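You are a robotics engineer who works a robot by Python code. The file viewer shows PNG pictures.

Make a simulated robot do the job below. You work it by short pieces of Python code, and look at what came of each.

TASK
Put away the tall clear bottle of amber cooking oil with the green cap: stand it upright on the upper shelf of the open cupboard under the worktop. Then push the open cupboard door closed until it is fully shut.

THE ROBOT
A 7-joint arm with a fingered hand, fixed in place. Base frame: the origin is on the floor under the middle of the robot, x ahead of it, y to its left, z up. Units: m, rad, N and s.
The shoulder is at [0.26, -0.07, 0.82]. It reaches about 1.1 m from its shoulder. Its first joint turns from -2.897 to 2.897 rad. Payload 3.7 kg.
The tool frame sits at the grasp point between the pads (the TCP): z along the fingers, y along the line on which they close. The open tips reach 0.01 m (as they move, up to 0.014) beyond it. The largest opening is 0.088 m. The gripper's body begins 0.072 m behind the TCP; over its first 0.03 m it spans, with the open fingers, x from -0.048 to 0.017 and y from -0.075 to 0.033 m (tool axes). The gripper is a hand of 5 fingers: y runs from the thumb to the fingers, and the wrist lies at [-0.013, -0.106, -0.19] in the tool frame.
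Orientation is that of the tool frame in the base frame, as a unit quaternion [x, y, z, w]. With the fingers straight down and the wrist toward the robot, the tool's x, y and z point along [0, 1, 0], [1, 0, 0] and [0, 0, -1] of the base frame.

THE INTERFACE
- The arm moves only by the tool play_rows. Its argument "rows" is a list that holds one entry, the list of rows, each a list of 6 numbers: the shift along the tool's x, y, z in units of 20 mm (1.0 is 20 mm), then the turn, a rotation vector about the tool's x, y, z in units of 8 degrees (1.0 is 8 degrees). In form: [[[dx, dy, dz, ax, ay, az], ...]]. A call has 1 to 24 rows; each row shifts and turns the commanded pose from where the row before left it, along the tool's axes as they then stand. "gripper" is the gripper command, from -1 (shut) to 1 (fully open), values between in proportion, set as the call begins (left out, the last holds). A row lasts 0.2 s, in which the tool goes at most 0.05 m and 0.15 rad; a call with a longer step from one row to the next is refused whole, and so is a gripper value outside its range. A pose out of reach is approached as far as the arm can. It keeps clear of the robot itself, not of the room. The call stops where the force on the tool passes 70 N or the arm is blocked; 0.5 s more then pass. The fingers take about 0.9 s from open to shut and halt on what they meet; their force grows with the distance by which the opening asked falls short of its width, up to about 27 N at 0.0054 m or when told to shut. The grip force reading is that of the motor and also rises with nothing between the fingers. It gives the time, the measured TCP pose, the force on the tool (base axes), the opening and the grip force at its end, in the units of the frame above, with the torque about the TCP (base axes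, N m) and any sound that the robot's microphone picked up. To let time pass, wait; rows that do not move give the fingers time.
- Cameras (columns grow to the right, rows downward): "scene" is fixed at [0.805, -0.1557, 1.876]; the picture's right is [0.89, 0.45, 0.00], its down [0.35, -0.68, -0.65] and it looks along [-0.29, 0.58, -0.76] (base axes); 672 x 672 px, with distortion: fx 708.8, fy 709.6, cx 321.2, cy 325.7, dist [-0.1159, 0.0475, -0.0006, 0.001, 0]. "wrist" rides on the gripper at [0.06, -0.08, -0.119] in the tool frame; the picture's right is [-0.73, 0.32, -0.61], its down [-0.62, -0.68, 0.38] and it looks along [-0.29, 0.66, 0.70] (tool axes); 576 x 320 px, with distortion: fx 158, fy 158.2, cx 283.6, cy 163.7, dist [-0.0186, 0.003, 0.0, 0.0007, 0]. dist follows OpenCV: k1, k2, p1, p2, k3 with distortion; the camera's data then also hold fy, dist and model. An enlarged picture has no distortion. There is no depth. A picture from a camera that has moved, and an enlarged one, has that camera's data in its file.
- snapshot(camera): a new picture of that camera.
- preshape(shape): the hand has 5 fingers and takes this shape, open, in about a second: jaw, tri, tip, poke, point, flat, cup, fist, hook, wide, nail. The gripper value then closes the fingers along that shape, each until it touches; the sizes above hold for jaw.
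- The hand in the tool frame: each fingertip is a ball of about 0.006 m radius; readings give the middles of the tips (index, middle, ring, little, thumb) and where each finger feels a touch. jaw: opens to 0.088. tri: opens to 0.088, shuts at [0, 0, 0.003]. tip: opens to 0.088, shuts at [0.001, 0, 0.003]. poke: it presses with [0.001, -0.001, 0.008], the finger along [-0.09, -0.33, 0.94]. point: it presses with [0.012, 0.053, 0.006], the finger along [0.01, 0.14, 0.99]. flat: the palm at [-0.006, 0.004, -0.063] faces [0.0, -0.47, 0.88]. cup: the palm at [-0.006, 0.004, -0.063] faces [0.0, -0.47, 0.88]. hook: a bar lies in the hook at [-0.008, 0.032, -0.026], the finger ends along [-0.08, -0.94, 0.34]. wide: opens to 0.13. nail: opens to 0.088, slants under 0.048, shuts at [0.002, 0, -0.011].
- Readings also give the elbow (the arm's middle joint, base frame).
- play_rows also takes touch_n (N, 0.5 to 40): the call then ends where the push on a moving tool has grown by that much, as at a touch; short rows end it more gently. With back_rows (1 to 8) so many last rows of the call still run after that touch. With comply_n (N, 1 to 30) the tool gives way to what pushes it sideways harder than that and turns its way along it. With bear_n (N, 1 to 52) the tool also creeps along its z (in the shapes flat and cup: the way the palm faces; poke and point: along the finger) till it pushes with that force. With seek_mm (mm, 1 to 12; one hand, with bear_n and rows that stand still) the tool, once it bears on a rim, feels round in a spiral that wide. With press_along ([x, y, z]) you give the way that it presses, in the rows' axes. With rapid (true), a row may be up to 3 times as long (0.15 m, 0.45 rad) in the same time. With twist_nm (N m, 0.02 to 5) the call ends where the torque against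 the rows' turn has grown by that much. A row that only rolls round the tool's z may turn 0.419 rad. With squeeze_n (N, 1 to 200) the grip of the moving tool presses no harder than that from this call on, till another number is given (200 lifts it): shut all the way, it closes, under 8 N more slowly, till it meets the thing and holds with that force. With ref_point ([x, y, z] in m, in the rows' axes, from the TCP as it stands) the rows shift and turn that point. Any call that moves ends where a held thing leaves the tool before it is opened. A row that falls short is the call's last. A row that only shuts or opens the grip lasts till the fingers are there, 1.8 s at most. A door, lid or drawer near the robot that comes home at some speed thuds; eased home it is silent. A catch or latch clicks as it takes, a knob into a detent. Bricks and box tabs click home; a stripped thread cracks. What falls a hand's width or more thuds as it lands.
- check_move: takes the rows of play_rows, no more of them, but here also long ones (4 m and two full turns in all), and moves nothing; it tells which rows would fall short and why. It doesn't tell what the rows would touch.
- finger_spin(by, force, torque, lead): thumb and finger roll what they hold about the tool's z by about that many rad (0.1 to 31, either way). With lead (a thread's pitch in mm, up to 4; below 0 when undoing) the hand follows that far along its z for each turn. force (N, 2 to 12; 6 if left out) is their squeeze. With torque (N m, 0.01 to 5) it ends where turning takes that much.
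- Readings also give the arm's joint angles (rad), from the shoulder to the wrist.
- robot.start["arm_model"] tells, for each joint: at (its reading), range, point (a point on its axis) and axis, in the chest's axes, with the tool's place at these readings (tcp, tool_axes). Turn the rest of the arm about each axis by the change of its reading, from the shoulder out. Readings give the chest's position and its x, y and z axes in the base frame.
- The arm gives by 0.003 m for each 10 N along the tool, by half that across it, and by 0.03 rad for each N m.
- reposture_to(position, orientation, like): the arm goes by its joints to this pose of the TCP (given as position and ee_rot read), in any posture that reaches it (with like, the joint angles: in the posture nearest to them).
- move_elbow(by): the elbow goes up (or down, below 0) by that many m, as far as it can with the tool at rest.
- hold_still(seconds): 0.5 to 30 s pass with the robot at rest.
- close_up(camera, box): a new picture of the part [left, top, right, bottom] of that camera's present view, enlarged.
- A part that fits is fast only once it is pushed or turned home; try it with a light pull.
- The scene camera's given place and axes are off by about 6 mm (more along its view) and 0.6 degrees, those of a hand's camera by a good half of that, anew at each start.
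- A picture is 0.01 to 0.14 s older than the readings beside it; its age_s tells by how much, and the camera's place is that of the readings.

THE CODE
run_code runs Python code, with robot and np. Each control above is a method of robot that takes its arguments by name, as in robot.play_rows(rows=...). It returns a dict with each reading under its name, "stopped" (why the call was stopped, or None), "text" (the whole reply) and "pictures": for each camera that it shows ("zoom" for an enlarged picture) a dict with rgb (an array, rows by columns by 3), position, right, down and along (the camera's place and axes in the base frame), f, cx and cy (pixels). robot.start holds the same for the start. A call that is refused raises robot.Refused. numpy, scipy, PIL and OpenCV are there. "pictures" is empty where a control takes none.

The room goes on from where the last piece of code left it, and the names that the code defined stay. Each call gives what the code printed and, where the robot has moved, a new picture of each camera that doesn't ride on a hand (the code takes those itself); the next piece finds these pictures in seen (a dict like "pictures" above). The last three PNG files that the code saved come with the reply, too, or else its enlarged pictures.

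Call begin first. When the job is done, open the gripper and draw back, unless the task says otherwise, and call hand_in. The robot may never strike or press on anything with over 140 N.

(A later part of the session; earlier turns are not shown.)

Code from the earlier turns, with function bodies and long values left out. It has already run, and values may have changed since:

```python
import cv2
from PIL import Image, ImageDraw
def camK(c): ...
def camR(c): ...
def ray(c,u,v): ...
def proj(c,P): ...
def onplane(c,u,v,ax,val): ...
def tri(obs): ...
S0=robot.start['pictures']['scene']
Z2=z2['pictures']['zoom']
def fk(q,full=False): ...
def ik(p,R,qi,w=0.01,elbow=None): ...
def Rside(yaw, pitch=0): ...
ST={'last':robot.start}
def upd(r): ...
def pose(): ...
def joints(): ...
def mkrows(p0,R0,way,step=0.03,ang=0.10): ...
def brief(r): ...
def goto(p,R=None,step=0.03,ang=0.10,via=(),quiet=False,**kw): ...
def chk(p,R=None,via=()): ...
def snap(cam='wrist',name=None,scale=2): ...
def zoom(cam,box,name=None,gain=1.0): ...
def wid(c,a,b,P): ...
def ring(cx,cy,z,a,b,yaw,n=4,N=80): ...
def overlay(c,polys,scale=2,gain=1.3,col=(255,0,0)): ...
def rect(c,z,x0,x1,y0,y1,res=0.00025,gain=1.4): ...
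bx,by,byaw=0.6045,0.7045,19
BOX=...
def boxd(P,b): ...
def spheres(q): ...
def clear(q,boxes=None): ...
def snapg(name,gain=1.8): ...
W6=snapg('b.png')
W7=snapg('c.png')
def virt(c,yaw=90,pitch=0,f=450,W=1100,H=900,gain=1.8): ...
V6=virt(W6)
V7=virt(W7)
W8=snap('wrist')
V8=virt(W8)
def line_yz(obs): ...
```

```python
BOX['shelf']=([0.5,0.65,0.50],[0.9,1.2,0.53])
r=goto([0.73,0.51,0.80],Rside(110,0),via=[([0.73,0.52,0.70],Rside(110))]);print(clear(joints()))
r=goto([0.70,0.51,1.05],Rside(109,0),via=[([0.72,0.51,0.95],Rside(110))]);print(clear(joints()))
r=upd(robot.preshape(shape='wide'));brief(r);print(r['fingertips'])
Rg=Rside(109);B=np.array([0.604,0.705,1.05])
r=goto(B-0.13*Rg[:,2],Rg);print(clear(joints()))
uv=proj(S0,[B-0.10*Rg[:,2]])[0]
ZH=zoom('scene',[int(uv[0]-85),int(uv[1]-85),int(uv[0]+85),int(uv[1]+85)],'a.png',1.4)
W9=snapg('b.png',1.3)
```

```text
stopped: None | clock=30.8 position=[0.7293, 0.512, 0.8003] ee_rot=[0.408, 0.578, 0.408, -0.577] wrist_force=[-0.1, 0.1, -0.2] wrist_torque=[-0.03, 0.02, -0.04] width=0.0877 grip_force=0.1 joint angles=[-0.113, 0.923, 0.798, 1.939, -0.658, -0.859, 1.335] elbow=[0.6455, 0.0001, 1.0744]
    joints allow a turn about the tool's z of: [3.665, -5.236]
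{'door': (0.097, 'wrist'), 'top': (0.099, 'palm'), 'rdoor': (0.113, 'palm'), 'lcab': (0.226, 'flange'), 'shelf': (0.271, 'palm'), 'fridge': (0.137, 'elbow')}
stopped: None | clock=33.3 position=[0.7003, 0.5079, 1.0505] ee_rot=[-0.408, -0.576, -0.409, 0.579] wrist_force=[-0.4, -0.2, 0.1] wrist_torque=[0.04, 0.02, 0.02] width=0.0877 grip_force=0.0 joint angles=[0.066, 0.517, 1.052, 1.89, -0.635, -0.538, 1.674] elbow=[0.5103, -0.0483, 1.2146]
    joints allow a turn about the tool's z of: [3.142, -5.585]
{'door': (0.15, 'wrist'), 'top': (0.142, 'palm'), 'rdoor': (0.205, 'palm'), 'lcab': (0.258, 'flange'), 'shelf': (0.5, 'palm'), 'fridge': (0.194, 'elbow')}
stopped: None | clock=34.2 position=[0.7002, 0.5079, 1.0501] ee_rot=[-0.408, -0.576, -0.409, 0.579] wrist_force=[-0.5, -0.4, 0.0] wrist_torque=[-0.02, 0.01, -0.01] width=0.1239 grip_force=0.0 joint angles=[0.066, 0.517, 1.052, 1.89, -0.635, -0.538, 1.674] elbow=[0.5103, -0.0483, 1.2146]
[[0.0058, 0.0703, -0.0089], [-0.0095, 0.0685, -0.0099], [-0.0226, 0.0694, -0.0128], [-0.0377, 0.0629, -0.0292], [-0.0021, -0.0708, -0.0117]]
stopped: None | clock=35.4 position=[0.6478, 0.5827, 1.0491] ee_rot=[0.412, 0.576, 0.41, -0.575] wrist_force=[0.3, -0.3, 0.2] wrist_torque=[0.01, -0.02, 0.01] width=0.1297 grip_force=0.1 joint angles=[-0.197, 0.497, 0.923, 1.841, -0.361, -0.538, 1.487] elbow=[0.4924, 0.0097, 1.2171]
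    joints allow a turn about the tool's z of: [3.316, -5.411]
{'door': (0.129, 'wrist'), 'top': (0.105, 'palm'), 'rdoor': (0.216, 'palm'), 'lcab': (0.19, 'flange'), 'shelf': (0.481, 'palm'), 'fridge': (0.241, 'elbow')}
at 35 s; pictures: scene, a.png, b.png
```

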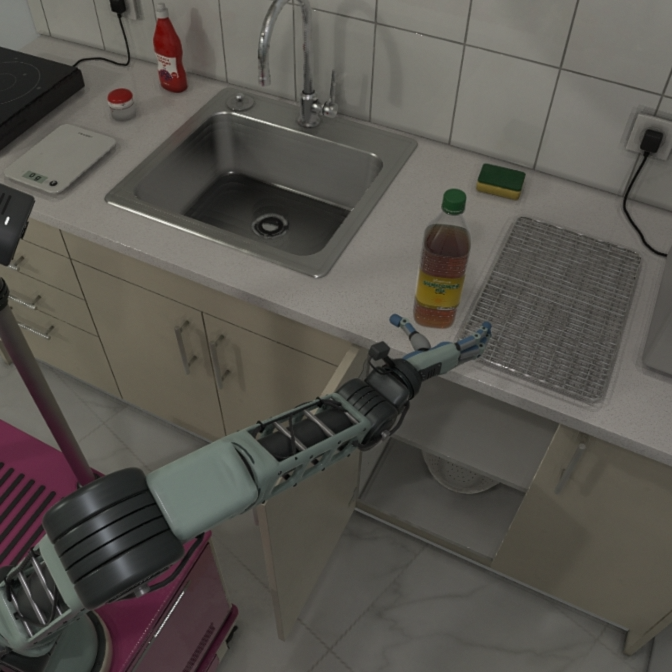

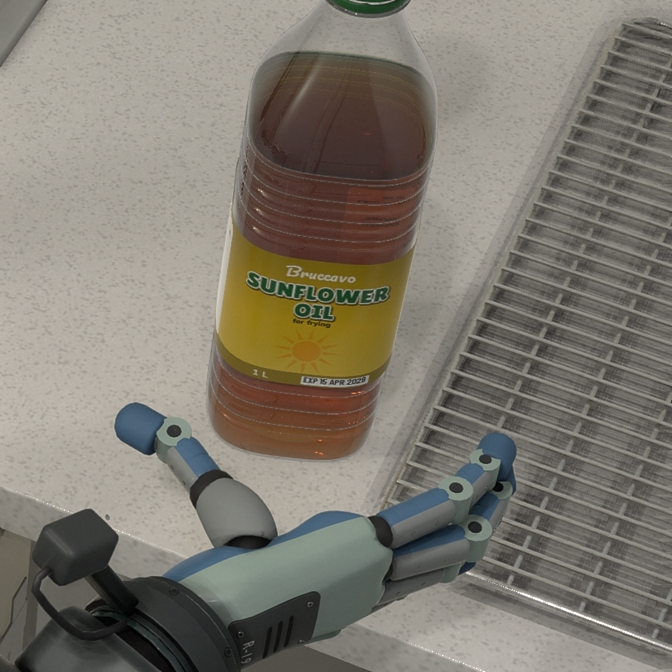

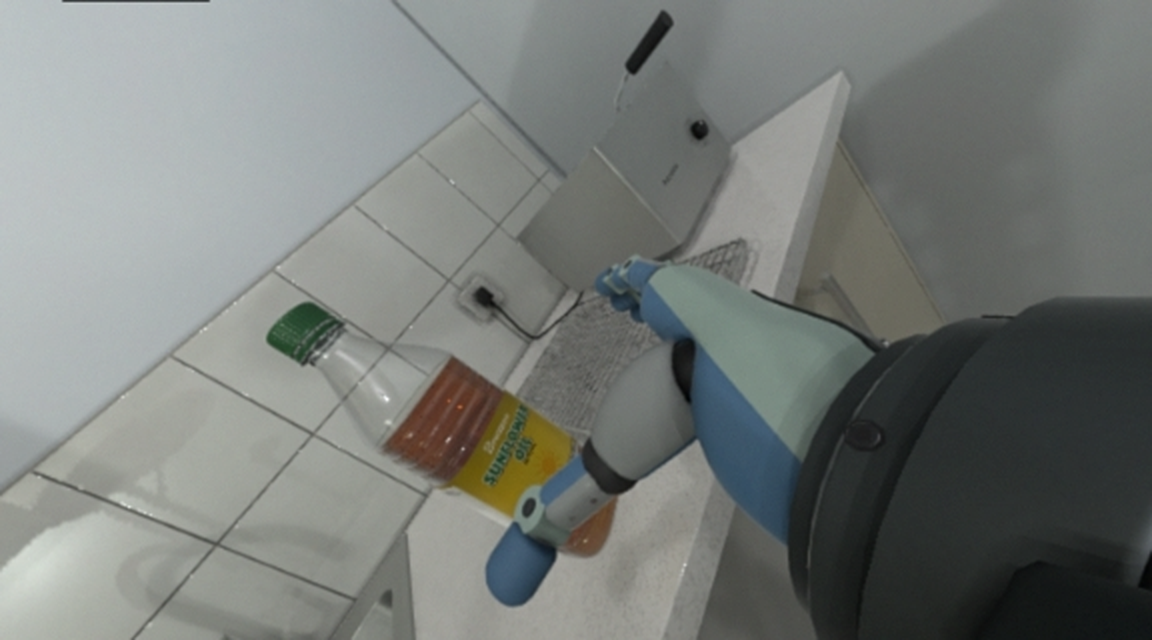

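```python
def toolrect(c,xoff=0.0,res=0.0003,gain=1.4,polys=()):
    p,R=pose()
    ys=np.arange(-0.12,0.12,res);zs=np.arange(0.19,-0.13,-res)
    Y,Z=np.meshgrid(ys,zs);P=p+xoff*R[:,0]+Y.ravel()[:,None]*R[:,1]+Z.ravel()[:,None]*R[:,2]
    uv=proj(c,P).reshape(Y.shape+(2,)).astype(np.float32)
    im=Image.fromarray(np.clip(cv2.remap(c['rgb'],uv[...,0],uv[...,1],cv2.INTER_LINEAR)*gain,0,255).astype(np.uint8))
    d=ImageDraw.Draw(im);f=lambda y,z:((y+0.12)/res,(0.19-z)/res)
    for t in np.array(ST['last']['fingertips'])[[0,4]]:
        u,v=f(t[1],t[2]);rr=0.006/res;d.ellipse([u-rr,v-rr,u+rr,v+rr],outline=(255,0,0))
    d.line([f(0,-0.13),f(0,0.19)],fill=(0,255,0));d.line([f(-0.12,0),f(0.12,0)],fill=(0,255,0))
    for P in polys: d.line([f(a,b) for a,b in P],fill=(255,255,0))
    return im
print(ST['last']['fingertips'])
p,R=pose()
rb=(ring(bx,by,1.05,0.0385,0.0385,19)-p)@R
toolrect(ZH,0.003,polys=[rb[:,1:],ring(0,0,0,0.0385,0.0385,0)[:,:2]]).save('a.png')
polys=[ring(bx,by,z,0.0385,0.0385,byaw) for z in (0.91,1.0,1.09)]+[ring(bx,by,1.183,0.017,0.017,0,2)]
ZW9=zoom('wrist',[120,130,330,310]);overlay(ZW9,polys).save('b.png')
```

```text
[[0.0058, 0.0701, -0.0114], [-0.009, 0.0712, -0.0108], [-0.0234, 0.0709, -0.0141], [-0.0393, 0.0645, -0.0311], [0.0004, -0.0713, -0.0131]]
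at 35 s; pictures: a.png, b.png
```

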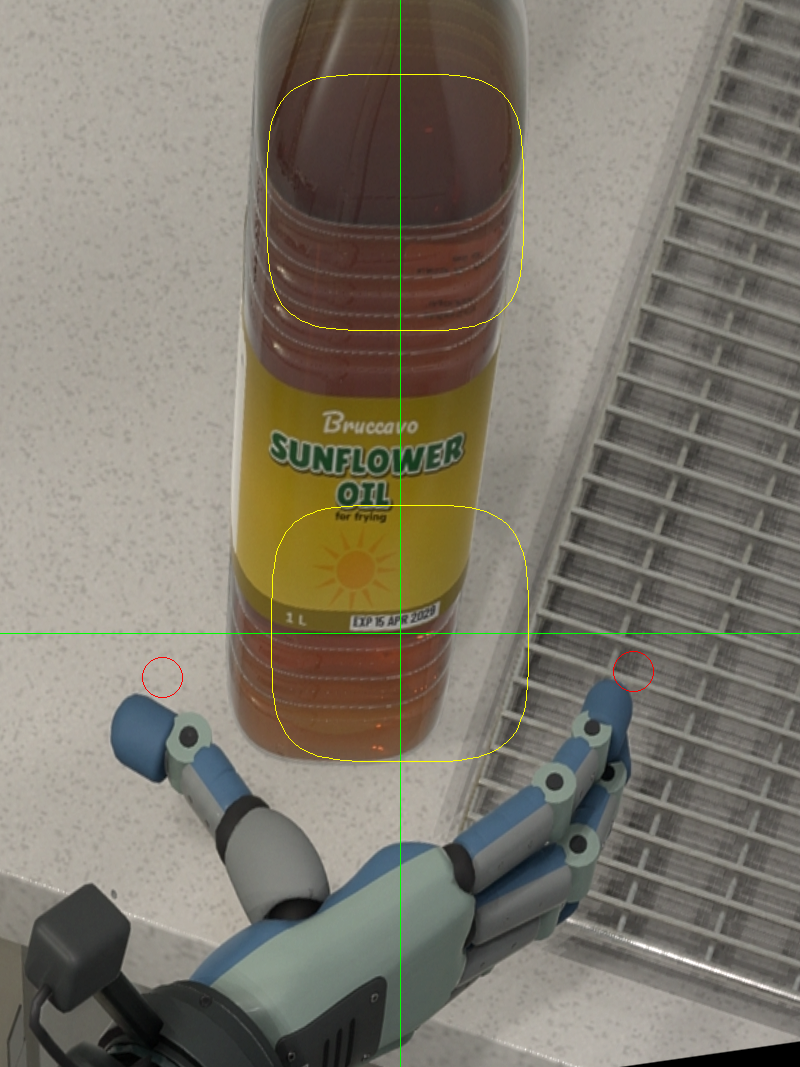

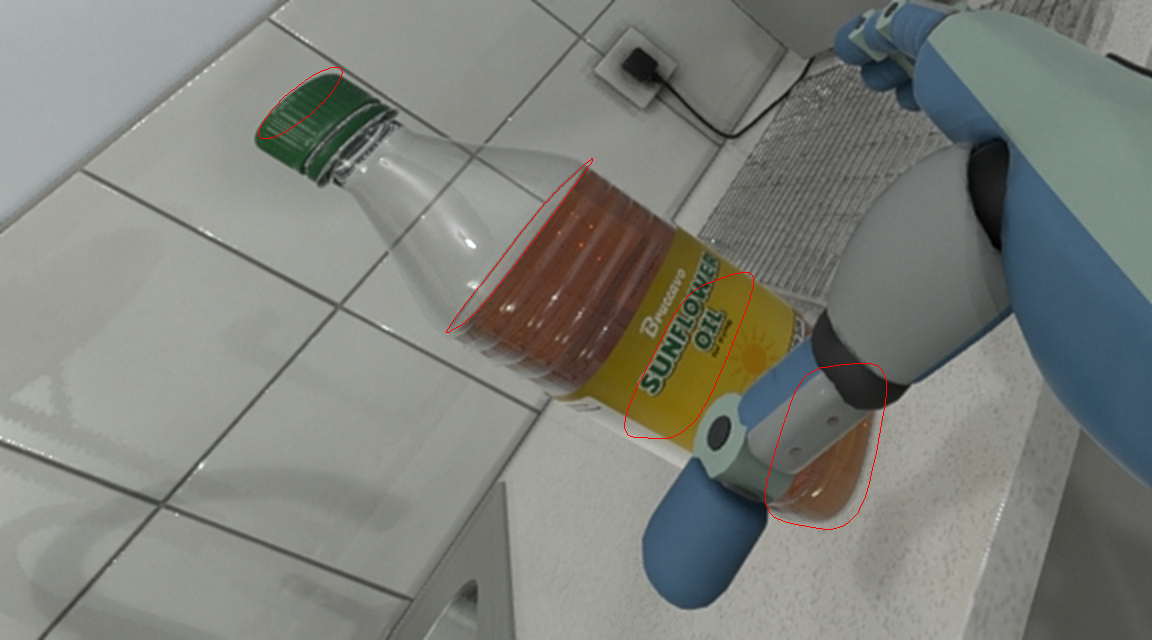

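```python
Z6=[0,0,0,0,0,0]
r=upd(robot.play_rows(rows=[[Z6]*4],gripper=0.18));brief(r);print(r['fingertips'])
uv=proj(S0,[B-0.10*Rg[:,2]])[0]
ZH2=zoom('scene',[int(uv[0]-85),int(uv[1]-85),int(uv[0]+85),int(uv[1]+85)])
# correct the scene camera by the hand's offset
p,R=pose()
ZH2c=dict(ZH2);ZH2c['position']=ZH2['position']+0.0065*R[:,1]+0.012*R[:,2]
toolrect(ZH2c,0.003,polys=[ring(0,0,0,0.0385,0.0385,0)[:,:2]]).save('a.png')
W10=snapg('b.png',1.3)
```

```text
stopped: None | clock=37.4 position=[0.6476, 0.5825, 1.0494] ee_rot=[-0.411, -0.576, -0.409, 0.576] wrist_force=[0.1, -1.0, -0.1] wrist_torque=[0.03, 0.01, 0.02] width=0.0785 grip_force=0.1 joint angles=[-0.197, 0.497, 0.925, 1.843, -0.363, -0.538, 1.487] elbow=[0.4924, 0.0097, 1.2171]
    mean force: [-0.27, 0.01, 0.04]
    joints allow a turn about the tool's z of: [3.316, -5.411]
[[0.0047, 0.0442, 0.0026], [-0.0091, 0.0438, 0.003], [-0.0238, 0.0456, 0.0003], [-0.0356, 0.0424, -0.0135], [0.0001, -0.0452, 0.0036]]
at 37 s; pictures: scene, a.png, b.png
```

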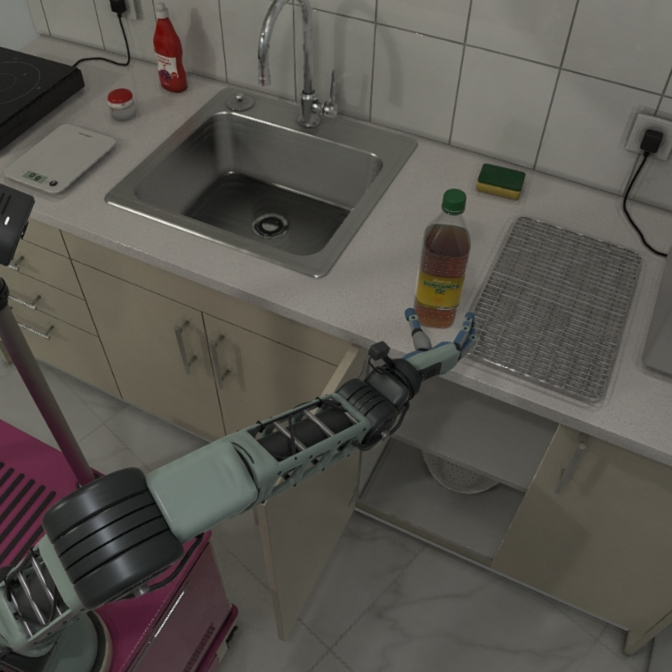

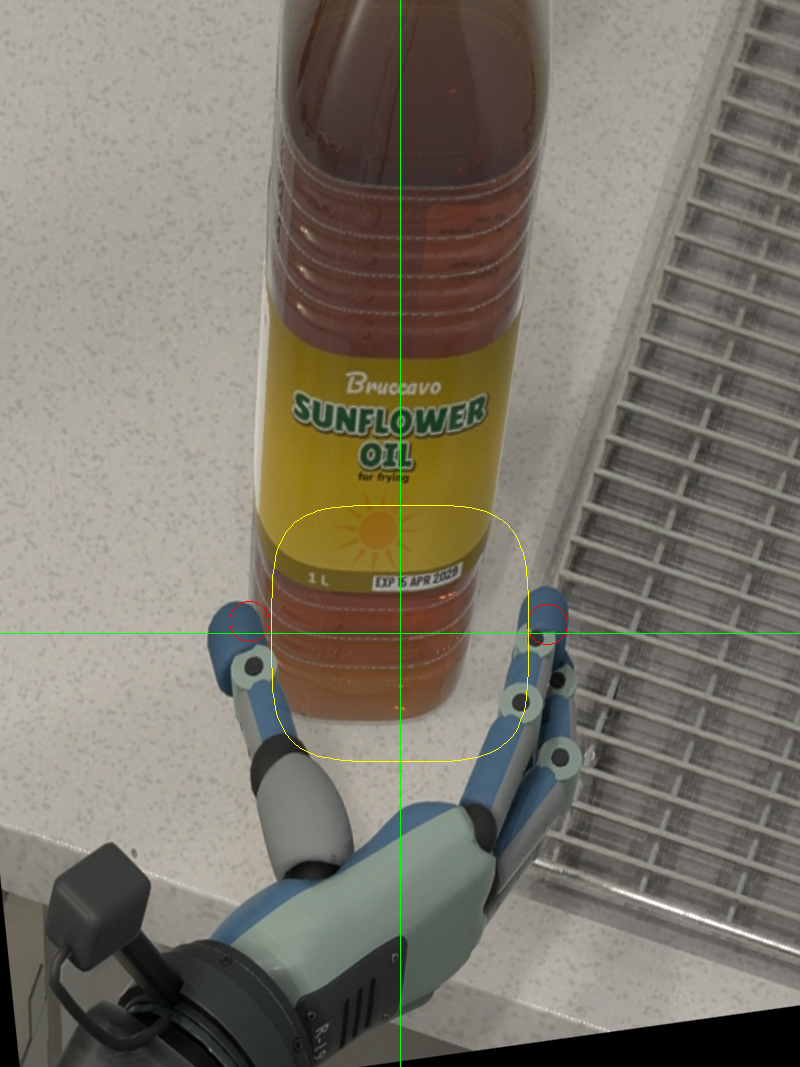

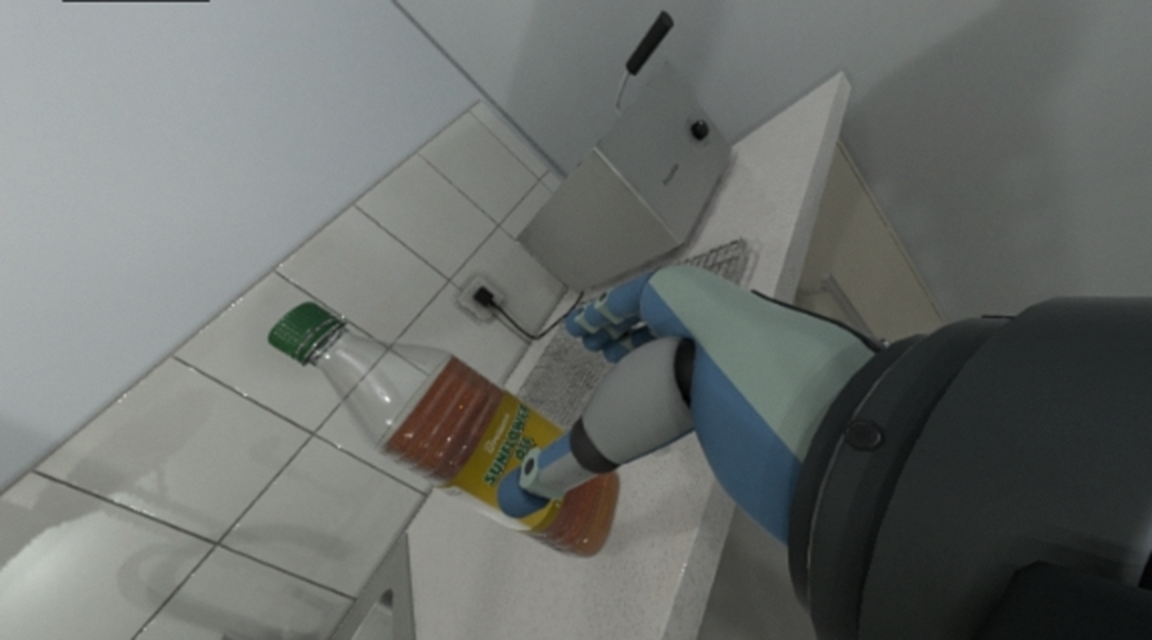

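```python
r=upd(robot.play_rows(rows=[[Z6]*4],gripper=1))
Rg=Rside(109);B=np.array([0.604,0.704,1.04])
r=goto(B-0.06*Rg[:,2],Rg,step=0.015)
r=goto(B,Rg,step=0.01,touch_n=3)
uv=proj(S0,[B-0.03*Rg[:,2]])[0]
ZH3=zoom('scene',[int(uv[0]-85),int(uv[1]-85),int(uv[0]+85),int(uv[1]+85)])
p,R=pose()
SOFF=0.0065*R[:,1]+0.012*R[:,2]
def cor(c):
    c=dict(c);c['position']=c['position']+SOFF;return c
toolrect(cor(ZH3),0.003,polys=[ring(0,0,0,0.0385,0.0385,0)[:,:2]]).save('a.png')
W11=snapg('b.png',1.3)
```

```text
stopped: None | clock=40.6 position=[0.6241, 0.647, 1.0412] ee_rot=[0.412, 0.576, 0.41, -0.575] wrist_force=[0.9, 0.6, -0.7] wrist_torque=[0.02, 0.02, 0.0] width=0.1294 grip_force=0.0 joint angles=[-0.401, 0.559, 0.826, 1.733, -0.204, -0.527, 1.346] elbow=[0.4965, 0.0647, 1.1976]
    joints allow a turn about the tool's z of: [3.142, -5.411]
stopped: None | clock=43.3 position=[0.6044, 0.7046, 1.0402] ee_rot=[-0.411, -0.573, -0.413, 0.576] wrist_force=[-0.3, 0.2, 0.1] wrist_torque=[0.0, -0.01, 0.0] width=0.1294 grip_force=0.2 joint angles=[-0.565, 0.613, 0.745, 1.616, -0.079, -0.511, 1.239] elbow=[0.4943, 0.1118, 1.1845]
    joints allow a turn about the tool's z of: [3.142, -5.411]
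at 43 s; pictures: scene, a.png, b.png
```

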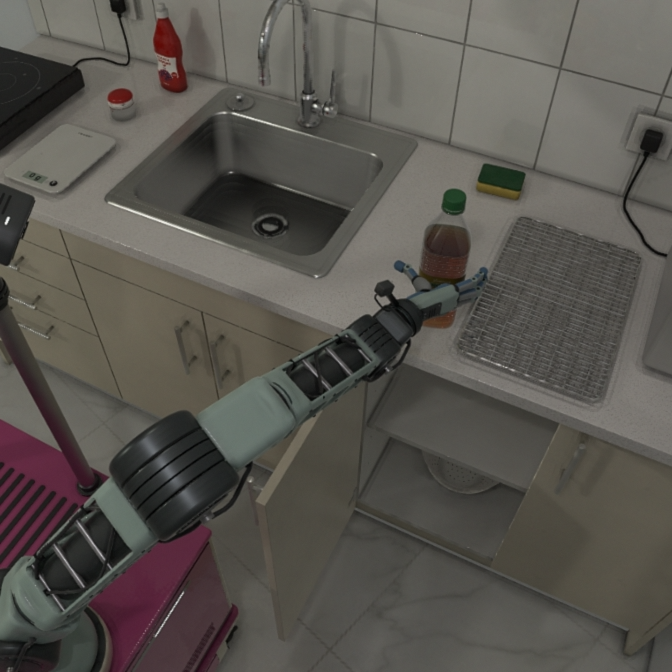

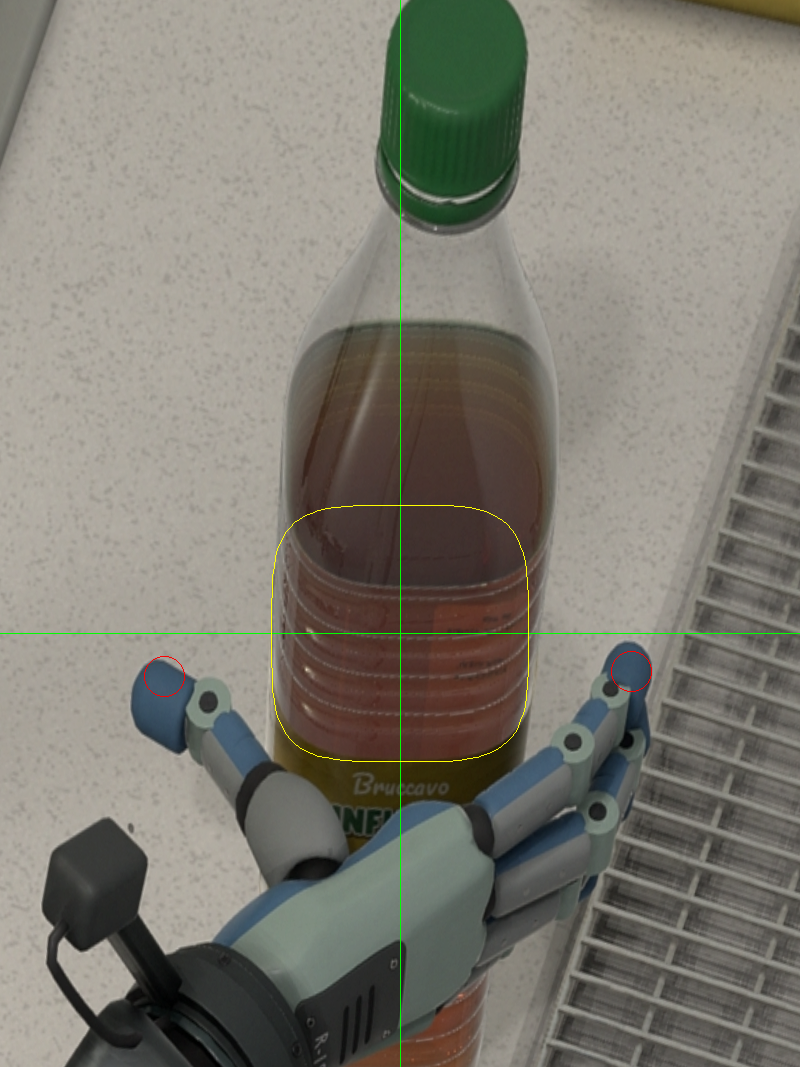

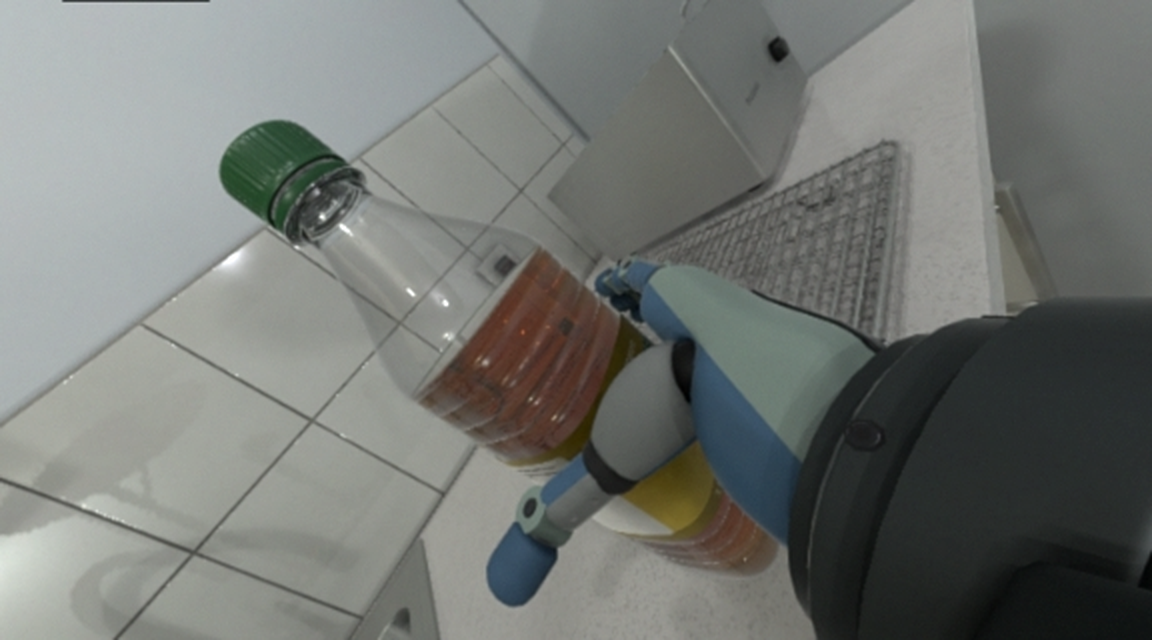

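```python
r=upd(robot.play_rows(rows=[[Z6]*3],gripper=0.5));brief(r)
r=upd(robot.play_rows(rows=[[Z6]*8],gripper=-1,squeeze_n=5));brief(r);print(r['fingertips'])
def handview(name='a.png'):
    p,R=pose()
    uv=proj(S0,[p-0.03*R[:,2]])[0]
    c=zoom('scene',[int(uv[0]-85),int(uv[1]-95),int(uv[0]+85),int(uv[1]+75)],name,1.4)
    return c
ZH4=handview()
W12=snapg('b.png',1.3)
```

```text
stopped: None | clock=44.9 position=[0.6042, 0.7045, 1.0401] ee_rot=[-0.411, -0.573, -0.413, 0.576] wrist_force=[-0.4, 0.6, 0.7] wrist_torque=[0.02, -0.01, -0.01] width=0.0986 grip_force=0.0 joint angles=[-0.565, 0.613, 0.745, 1.616, -0.079, -0.511, 1.239] elbow=[0.4943, 0.1118, 1.1845]
    mean force: [0.04, 0.07, 0.04]
    joints allow a turn about the tool's z of: [3.142, -5.411]
stopped: None | clock=47.5 position=[0.6048, 0.7044, 1.0401] ee_rot=[-0.41, -0.574, -0.414, 0.575] wrist_force=[2.5, 0.8, -0.2] wrist_torque=[0.03, -0.06, -0.03] width=0.0828 grip_force=5.4 joint angles=[-0.565, 0.613, 0.745, 1.616, -0.08, -0.513, 1.239] elbow=[0.4943, 0.1118, 1.1845]
    mean force: [2.06, -0.04, 0.24]
    touch: [[0.0069, 0.0412, -0.0203], [-0.0097, 0.0429, 0.0029], [-0.0235, 0.0428, 0.0008], [-0.0374, 0.0413, -0.0196], [0.0012, -0.0342, -0.0198]]
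    joints allow a turn about the tool's z of: [3.142, -5.411]
[[0.0051, 0.0507, 0.0013], [-0.0088, 0.047, 0.0031], [-0.0231, 0.0472, 0.0004], [-0.0366, 0.0489, -0.0153], [-0.0001, -0.0429, 0.0027]]
at 48 s; pictures: scene, a.png, b.png
```

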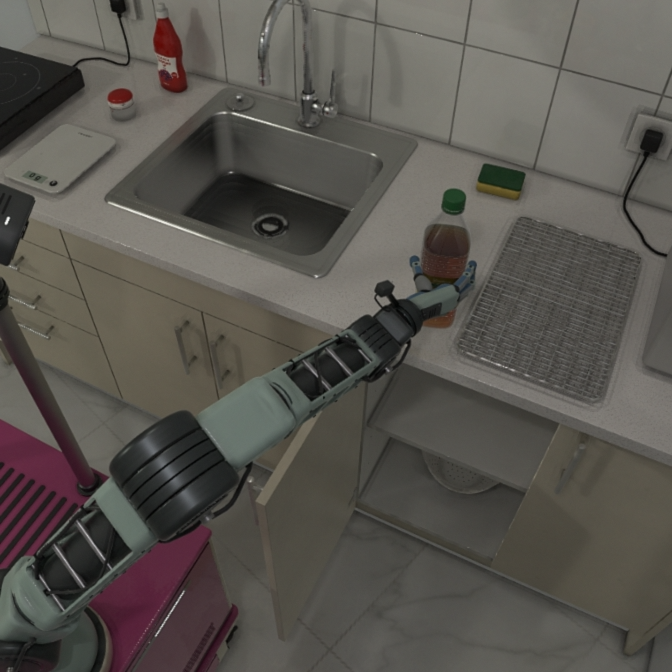

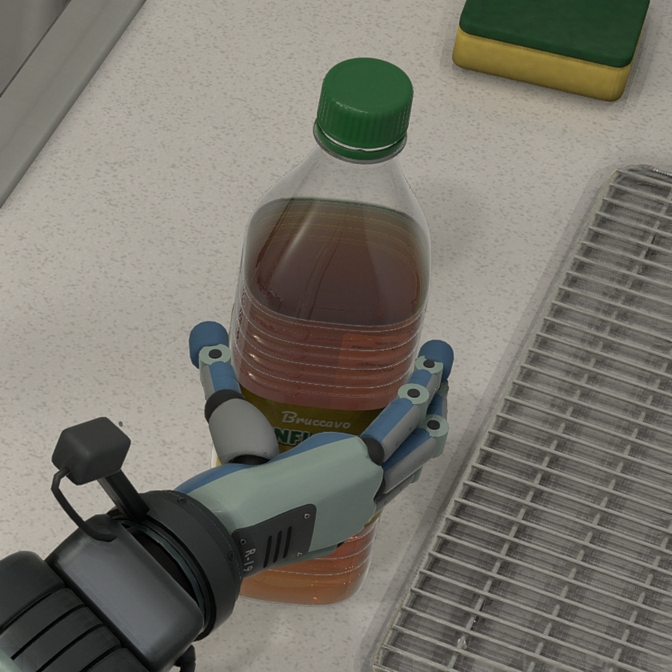

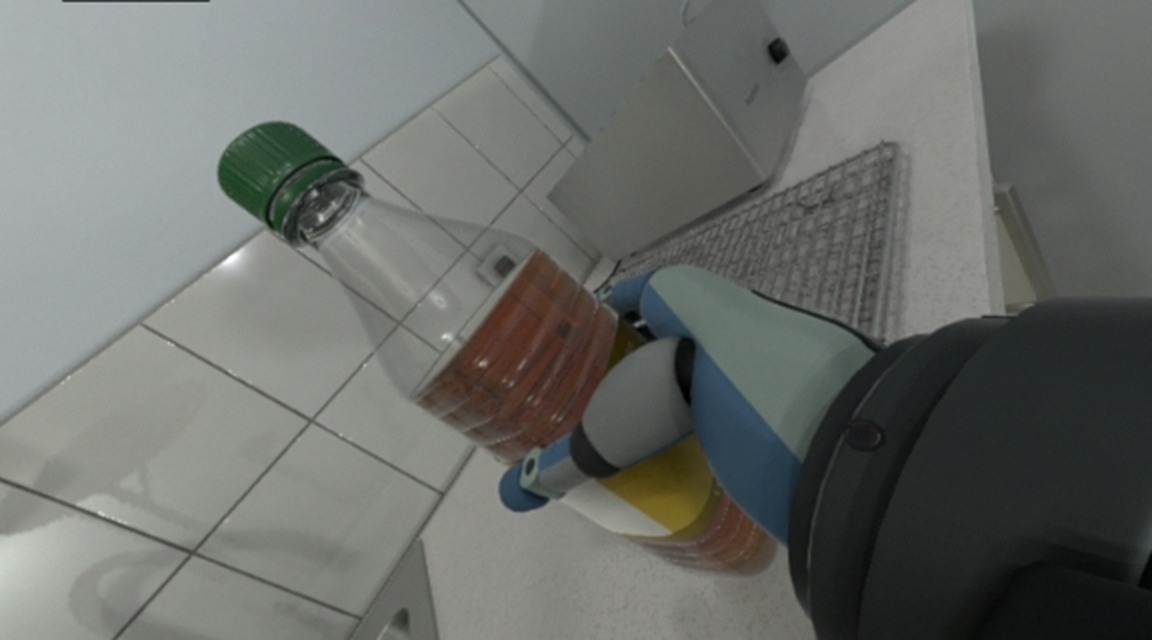

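```python
r=upd(robot.play_rows(rows=[[[0,0.1,0,0,0,0],Z6,Z6,Z6]]));brief(r)
r=upd(robot.play_rows(rows=[[Z6]*5],gripper=-1,squeeze_n=14));brief(r);print(r['fingertips'])
r=upd(robot.play_rows(rows=[[Z6]*5],gripper=-1,squeeze_n=200));brief(r);print(r['fingertips'])
ZH5=handview()
W13=snapg('b.png',1.3)
```

```text
stopped: None | clock=48.6 position=[0.607, 0.7046, 1.0398] ee_rot=[-0.41, -0.574, -0.414, 0.575] wrist_force=[-0.7, -0.7, -0.2] wrist_torque=[0.01, -0.03, 0.0] width=0.0825 grip_force=5.0 joint angles=[-0.564, 0.616, 0.745, 1.613, -0.082, -0.51, 1.239] elbow=[0.4919, 0.1099, 1.1809]
    mean force: [-0.82, -1.26, -0.06]
    touch: [[0.0057, 0.0403, -0.0206], [-0.0094, 0.042, 0.0034], [-0.0231, 0.0419, 0.0008], -, [0.0009, -0.0343, -0.0202]]
    joints allow a turn about the tool's z of: [3.142, -5.411]
stopped: None | clock=49.9 position=[0.6076, 0.7043, 1.0392] ee_rot=[-0.41, -0.574, -0.415, 0.575] wrist_force=[0.9, -2.3, -0.1] wrist_torque=[-0.01, -0.18, -0.06] width=0.082 grip_force=13.9 joint angles=[-0.564, 0.616, 0.745, 1.613, -0.082, -0.511, 1.237] elbow=[0.4919, 0.1099, 1.1809]
    mean force: [-0.22, -1.44, 0.27]
    touch: [[0.006, 0.0397, -0.0186], [-0.0082, 0.0411, 0.0048], [-0.0233, 0.0414, 0.0015], [-0.036, 0.039, -0.0193], [0.0007, -0.0342, -0.0196]]
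    joints allow a turn about the tool's z of: [3.142, -5.411]
[[0.005, 0.0489, 0.0022], [-0.0087, 0.0449, 0.0045], [-0.0235, 0.0451, 0.0006], [-0.0356, 0.0461, -0.0154], [0.0, -0.0413, 0.0031]]
stopped: None | clock=51.0 position=[0.6074, 0.7047, 1.0392] ee_rot=[-0.41, -0.574, -0.415, 0.574] wrist_force=[1.6, -0.8, 1.2] wrist_torque=[0.09, -0.16, -0.05] width=0.0767 grip_force=26.5 joint angles=[-0.564, 0.616, 0.745, 1.611, -0.084, -0.513, 1.237] elbow=[0.494, 0.1135, 1.1828]
    mean force: [1.74, -1.5, 0.15]
    touch: [[0.0069, 0.0388, -0.0178], [-0.0084, 0.0405, 0.0038], [-0.0236, 0.0394, 0.0004], [-0.0367, 0.0382, -0.0185], [0.0013, -0.0334, -0.019]]
    joints allow a turn about the tool's z of: [3.142, -5.411]
[[0.0057, 0.0481, 0.0028], [-0.009, 0.0433, 0.0038], [-0.0229, 0.0419, 0.002], [-0.0357, 0.0438, -0.0148], [-0.0002, -0.0397, 0.0028]]
at 51 s; pictures: scene, a.png, b.png
```

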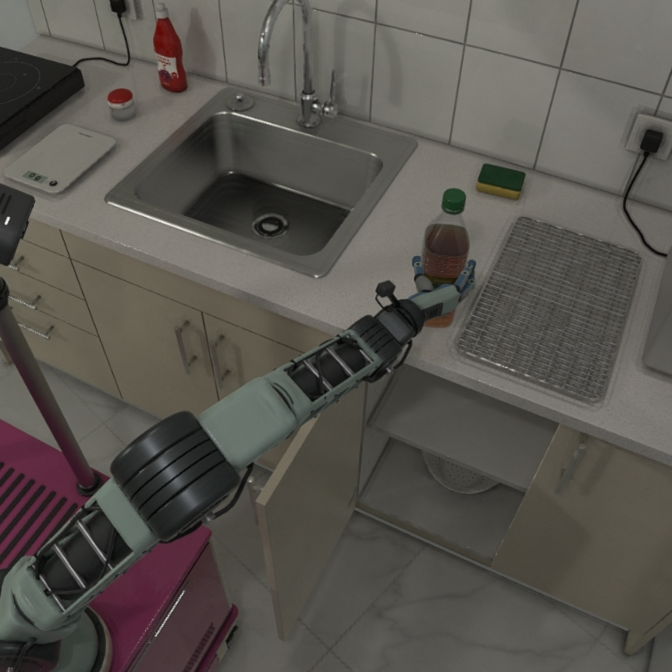

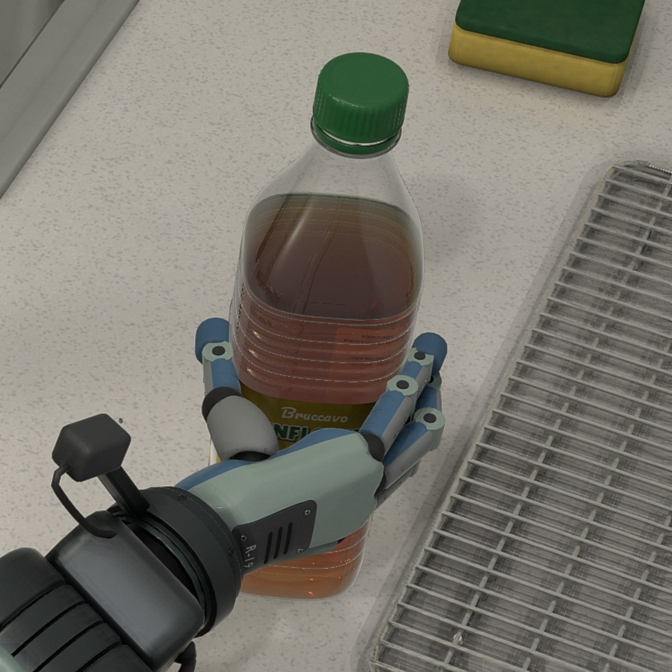

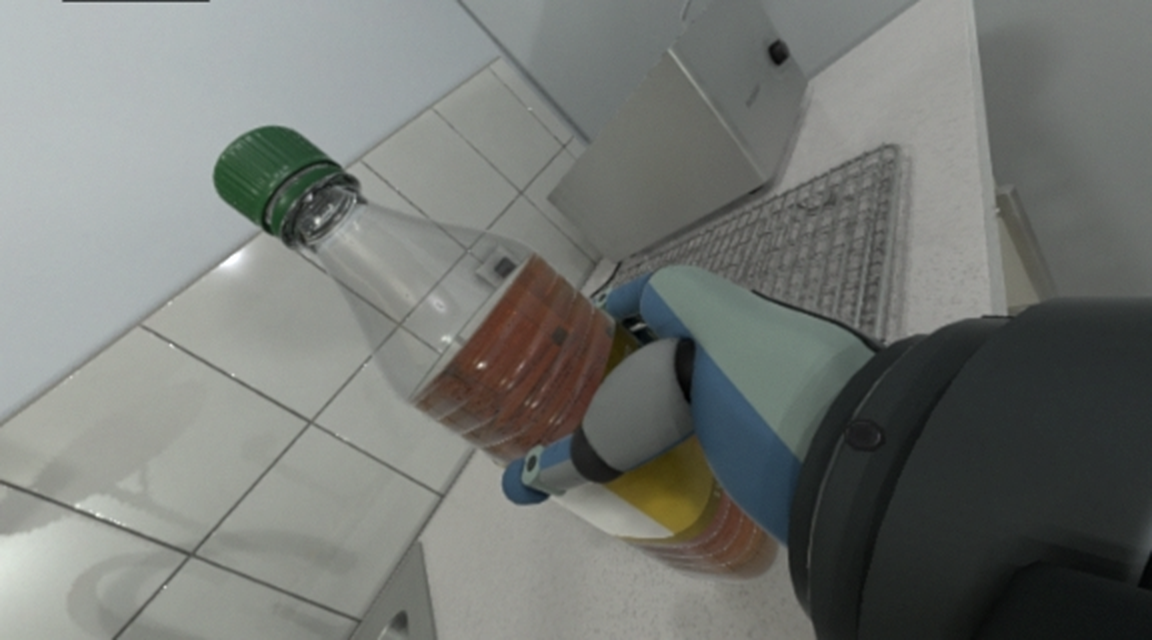

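```python
p,R=pose();PG=p.copy();RG=R.copy()
r=goto(p+[0,0,0.015],R,step=0.003)
r=upd(robot.hold_still(seconds=1.5));brief(r)
ZH6=handview()
W14=snapg('b.png',1.3)
```

```text
stopped: None | clock=53.1 position=[0.6044, 0.7049, 1.054] ee_rot=[-0.412, -0.574, -0.413, 0.575] wrist_force=[0.5, 1.0, -9.1] wrist_torque=[-0.03, 0.01, -0.01] width=0.0775 grip_force=27.2 joint angles=[-0.564, 0.599, 0.749, 1.597, -0.07, -0.48, 1.239] elbow=[0.4862, 0.1083, 1.187]
    touch: [[0.0064, 0.038, -0.0176], [-0.0101, 0.0388, 0.0033], [-0.0234, 0.0385, 0.0011], [-0.0369, 0.0369, -0.0192], [-0.0009, -0.0383, 0.0019]]
    joints allow a turn about the tool's z of: [2.967, -5.585]
stopped: None | clock=54.6 position=[0.6048, 0.7049, 1.0537] ee_rot=[-0.412, -0.574, -0.413, 0.575] wrist_force=[-0.1, -0.2, -8.3] wrist_torque=[-0.01, -0.02, -0.01] width=0.0775 grip_force=27.7 joint angles=[-0.564, 0.599, 0.749, 1.595, -0.07, -0.48, 1.239] elbow=[0.4862, 0.1083, 1.187]
    mean force: [0.25, 0.09, -8.69]
    touch: [[0.0054, 0.0365, -0.0171], [-0.0099, 0.0381, 0.0049], [-0.0244, 0.0382, 0.0002], [-0.0372, 0.0367, -0.0192], [0.0, -0.0383, 0.0009]]
at 55 s; pictures: scene, a.png, b.png
```

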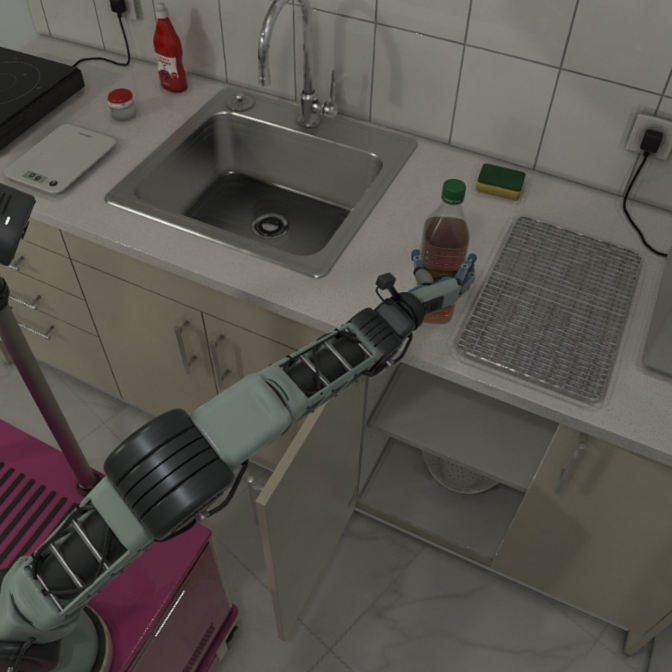

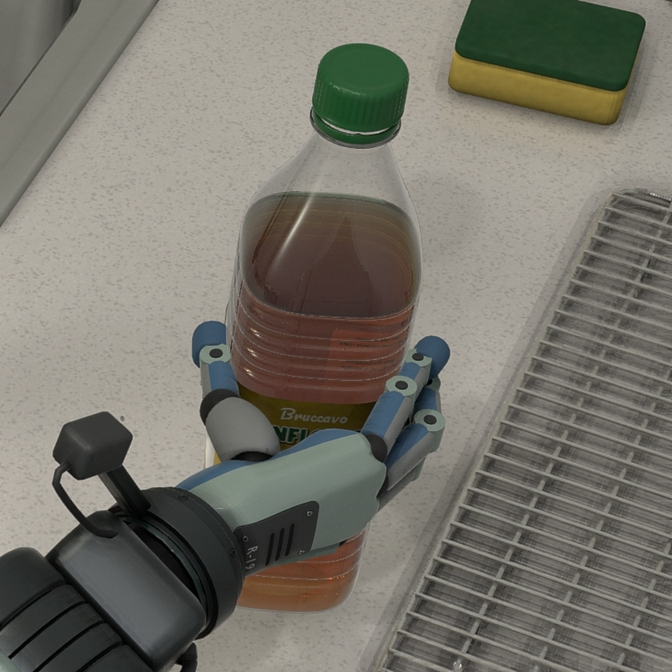

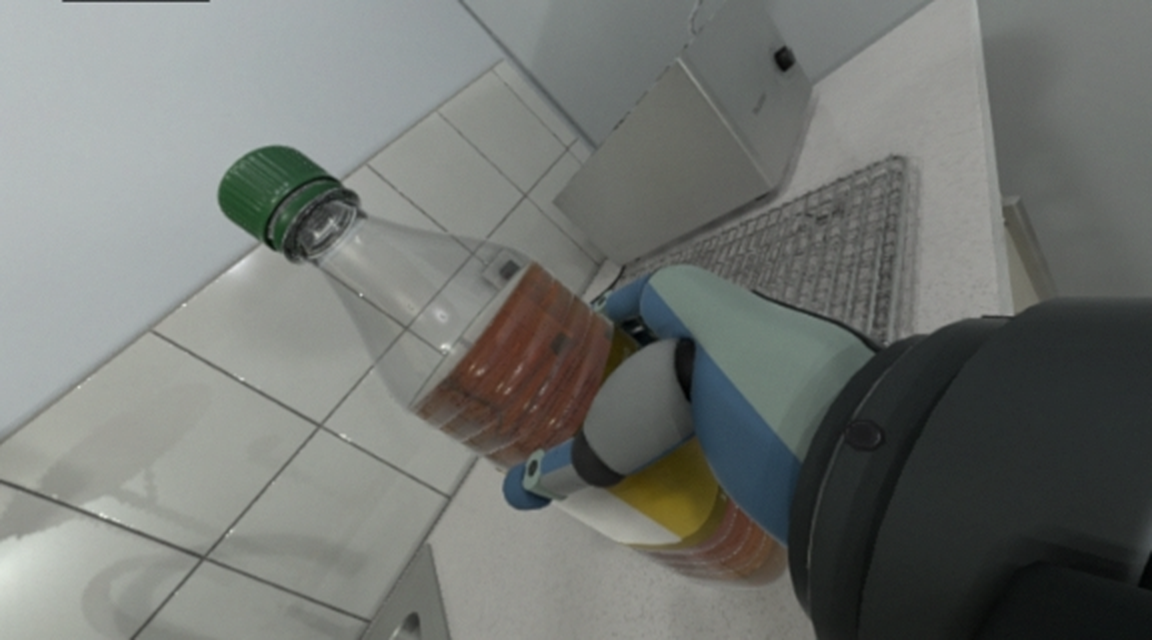

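```python
def capc(c):
    im=c['rgb'].astype(int);m=(im[...,1]>im[...,0]*1.35+3)&(im[...,1]>im[...,2]*1.25+3)
    m[:,230:]=False;m[170:]=False
    n,l,st,ce=cv2.connectedComponentsWithStats(m.astype(np.uint8))
    if n<2:return None
    k=1+np.argmax(st[1:,4]);return ce[k].round(2),int(st[k,4])
for w in (W11,W12,W13,W14):print(capc(w))
for i in range(3):
    r=upd(robot.hold_still(seconds=3));print(r['mean force'],r['width'],capc(snap()))
```

```text
(array([134.95,  83.62]), 1381)
(array([134.1 ,  84.27]), 1403)
(array([132.34,  86.32]), 1396)
(array([131.32,  95.48]), 1095)
[-0.04, -0.09, -8.7] 0.0774 (array([132.76,  96.46]), 1031)
[-0.1, -0.1, -8.73] 0.0776 (array([132.5 ,  93.13]), 995)
[0.0, -0.15, -8.66] 0.0762 (array([135.37,  96.63]), 1128)
at 64 s; pictures: scene
```

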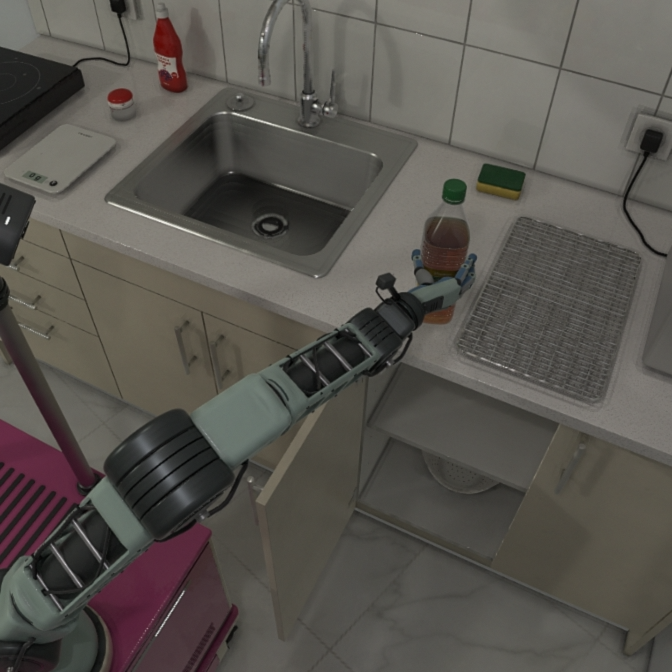

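```python
W15=snap();ZH7=handview('a.png')
def side(*cs,box=(90,50,330,310),s=3):
    return Image.fromarray(np.hstack([cv2.resize(c['rgb'][box[1]:box[3],box[0]:box[2]],None,fx=s,fy=s,interpolation=cv2.INTER_CUBIC) for c in cs]))
side(W14,W15).save('b.png')
def capc(c):
    im=cv2.GaussianBlur(c['rgb'],(0,0),1.0).astype(float);m=(im[...,1]-0.5*(im[...,0]+im[...,2]))>8
    m[:,230:]=False;m[170:]=False
    n,l,st,ce=cv2.connectedComponentsWithStats(m.astype(np.uint8))
    if n<2:return None
    k=1+np.argmax(st[1:,4]);return ce[k].round(2),int(st[k,4])
for w in (W11,W12,W13,W14,W15):print(capc(w))
```

```text
(array([136.2 ,  83.55]), 1996)
(array([135.18,  84.11]), 1971)
(array([133.44,  85.98]), 1999)
(array([134.38,  94.7 ]), 1820)
(array([135.95,  94.85]), 1761)
at 64 s; pictures: a.png, b.png
```

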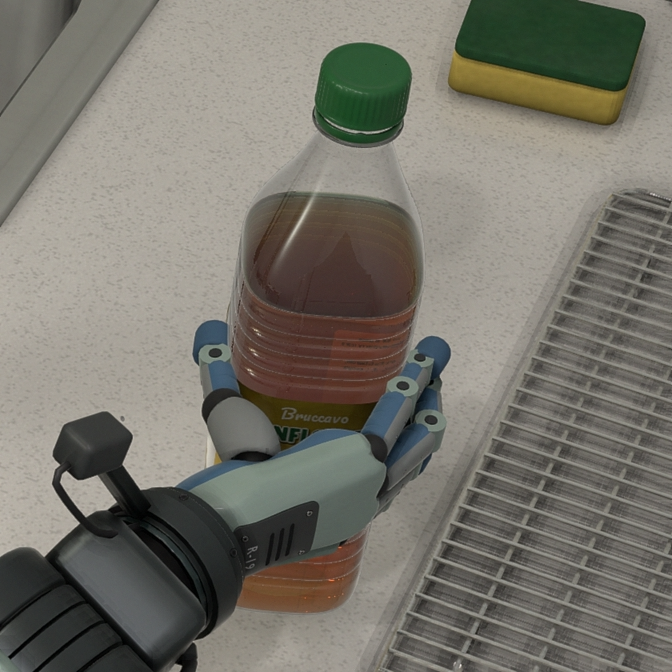

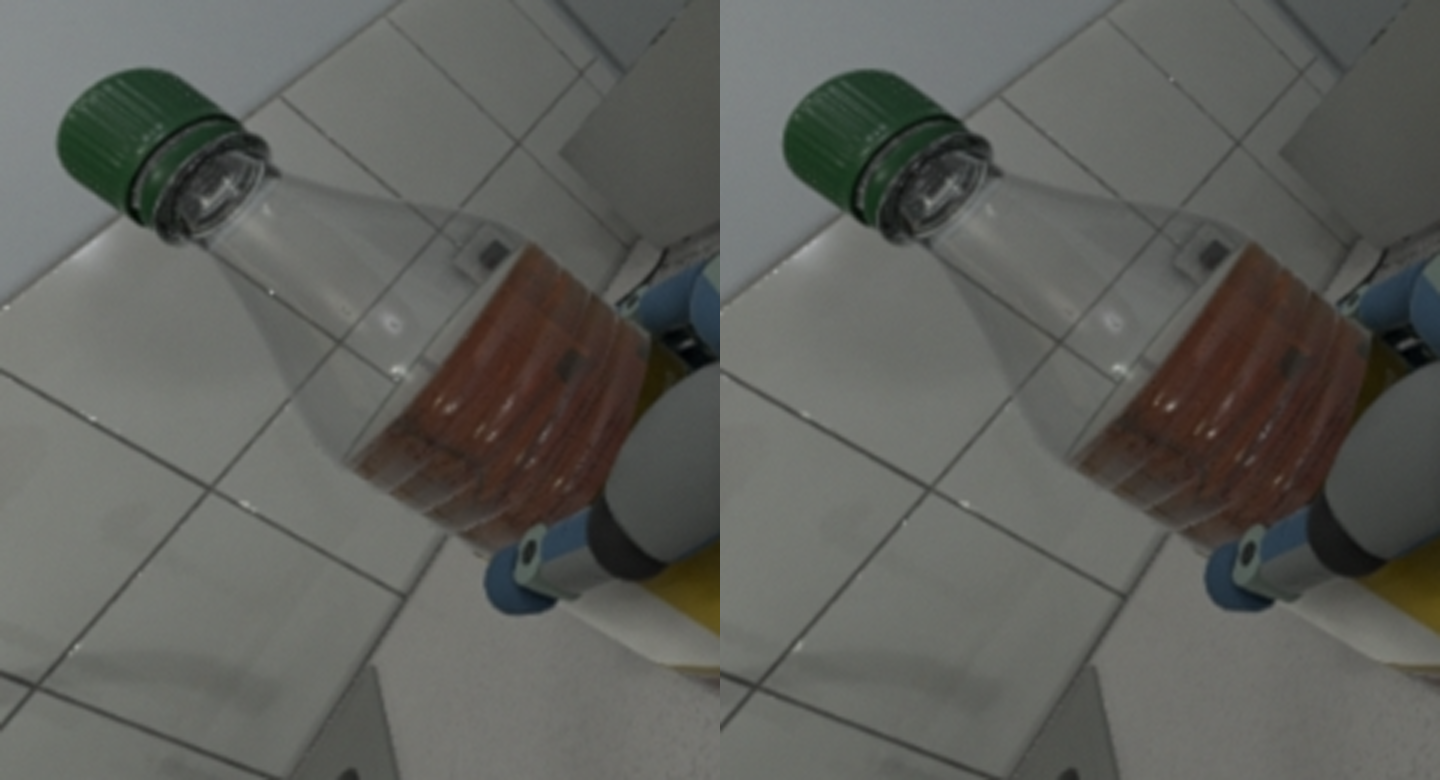

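```python
r=goto([0.625,0.645,1.07],Rside(109),step=0.012,via=[([0.605,0.705,1.07],Rside(109))])
print(capc(snap()),clear(joints()))
```

```text
stopped: None | clock=65.8 position=[0.6256, 0.6443, 1.0711] ee_rot=[-0.41, -0.575, -0.41, 0.577] wrist_force=[-0.1, -0.7, -9.0] wrist_torque=[-0.01, 0.01, 0.01] width=0.078 grip_force=27.0 joint angles=[-0.374, 0.531, 0.859, 1.703, -0.213, -0.469, 1.368] elbow=[0.4894, 0.0538, 1.2073]
    touch: [[0.0053, 0.0379, -0.0162], [-0.0102, 0.0395, 0.0033], [-0.0242, 0.0388, 0.001], -, [-0.0011, -0.0372, 0.0022]]
    joints allow a turn about the tool's z of: [3.142, -5.585]
(array([136.71,  99.46]), 1717) {'door': (0.146, 'wrist'), 'top': (0.117, 'flange'), 'rdoor': (0.246, 'palm'), 'lcab': (0.177, 'flange'), 'shelf': (0.493, 'flange'), 'fridge': (0.273, 'elbow')}
at 66 s; pictures: scene
```

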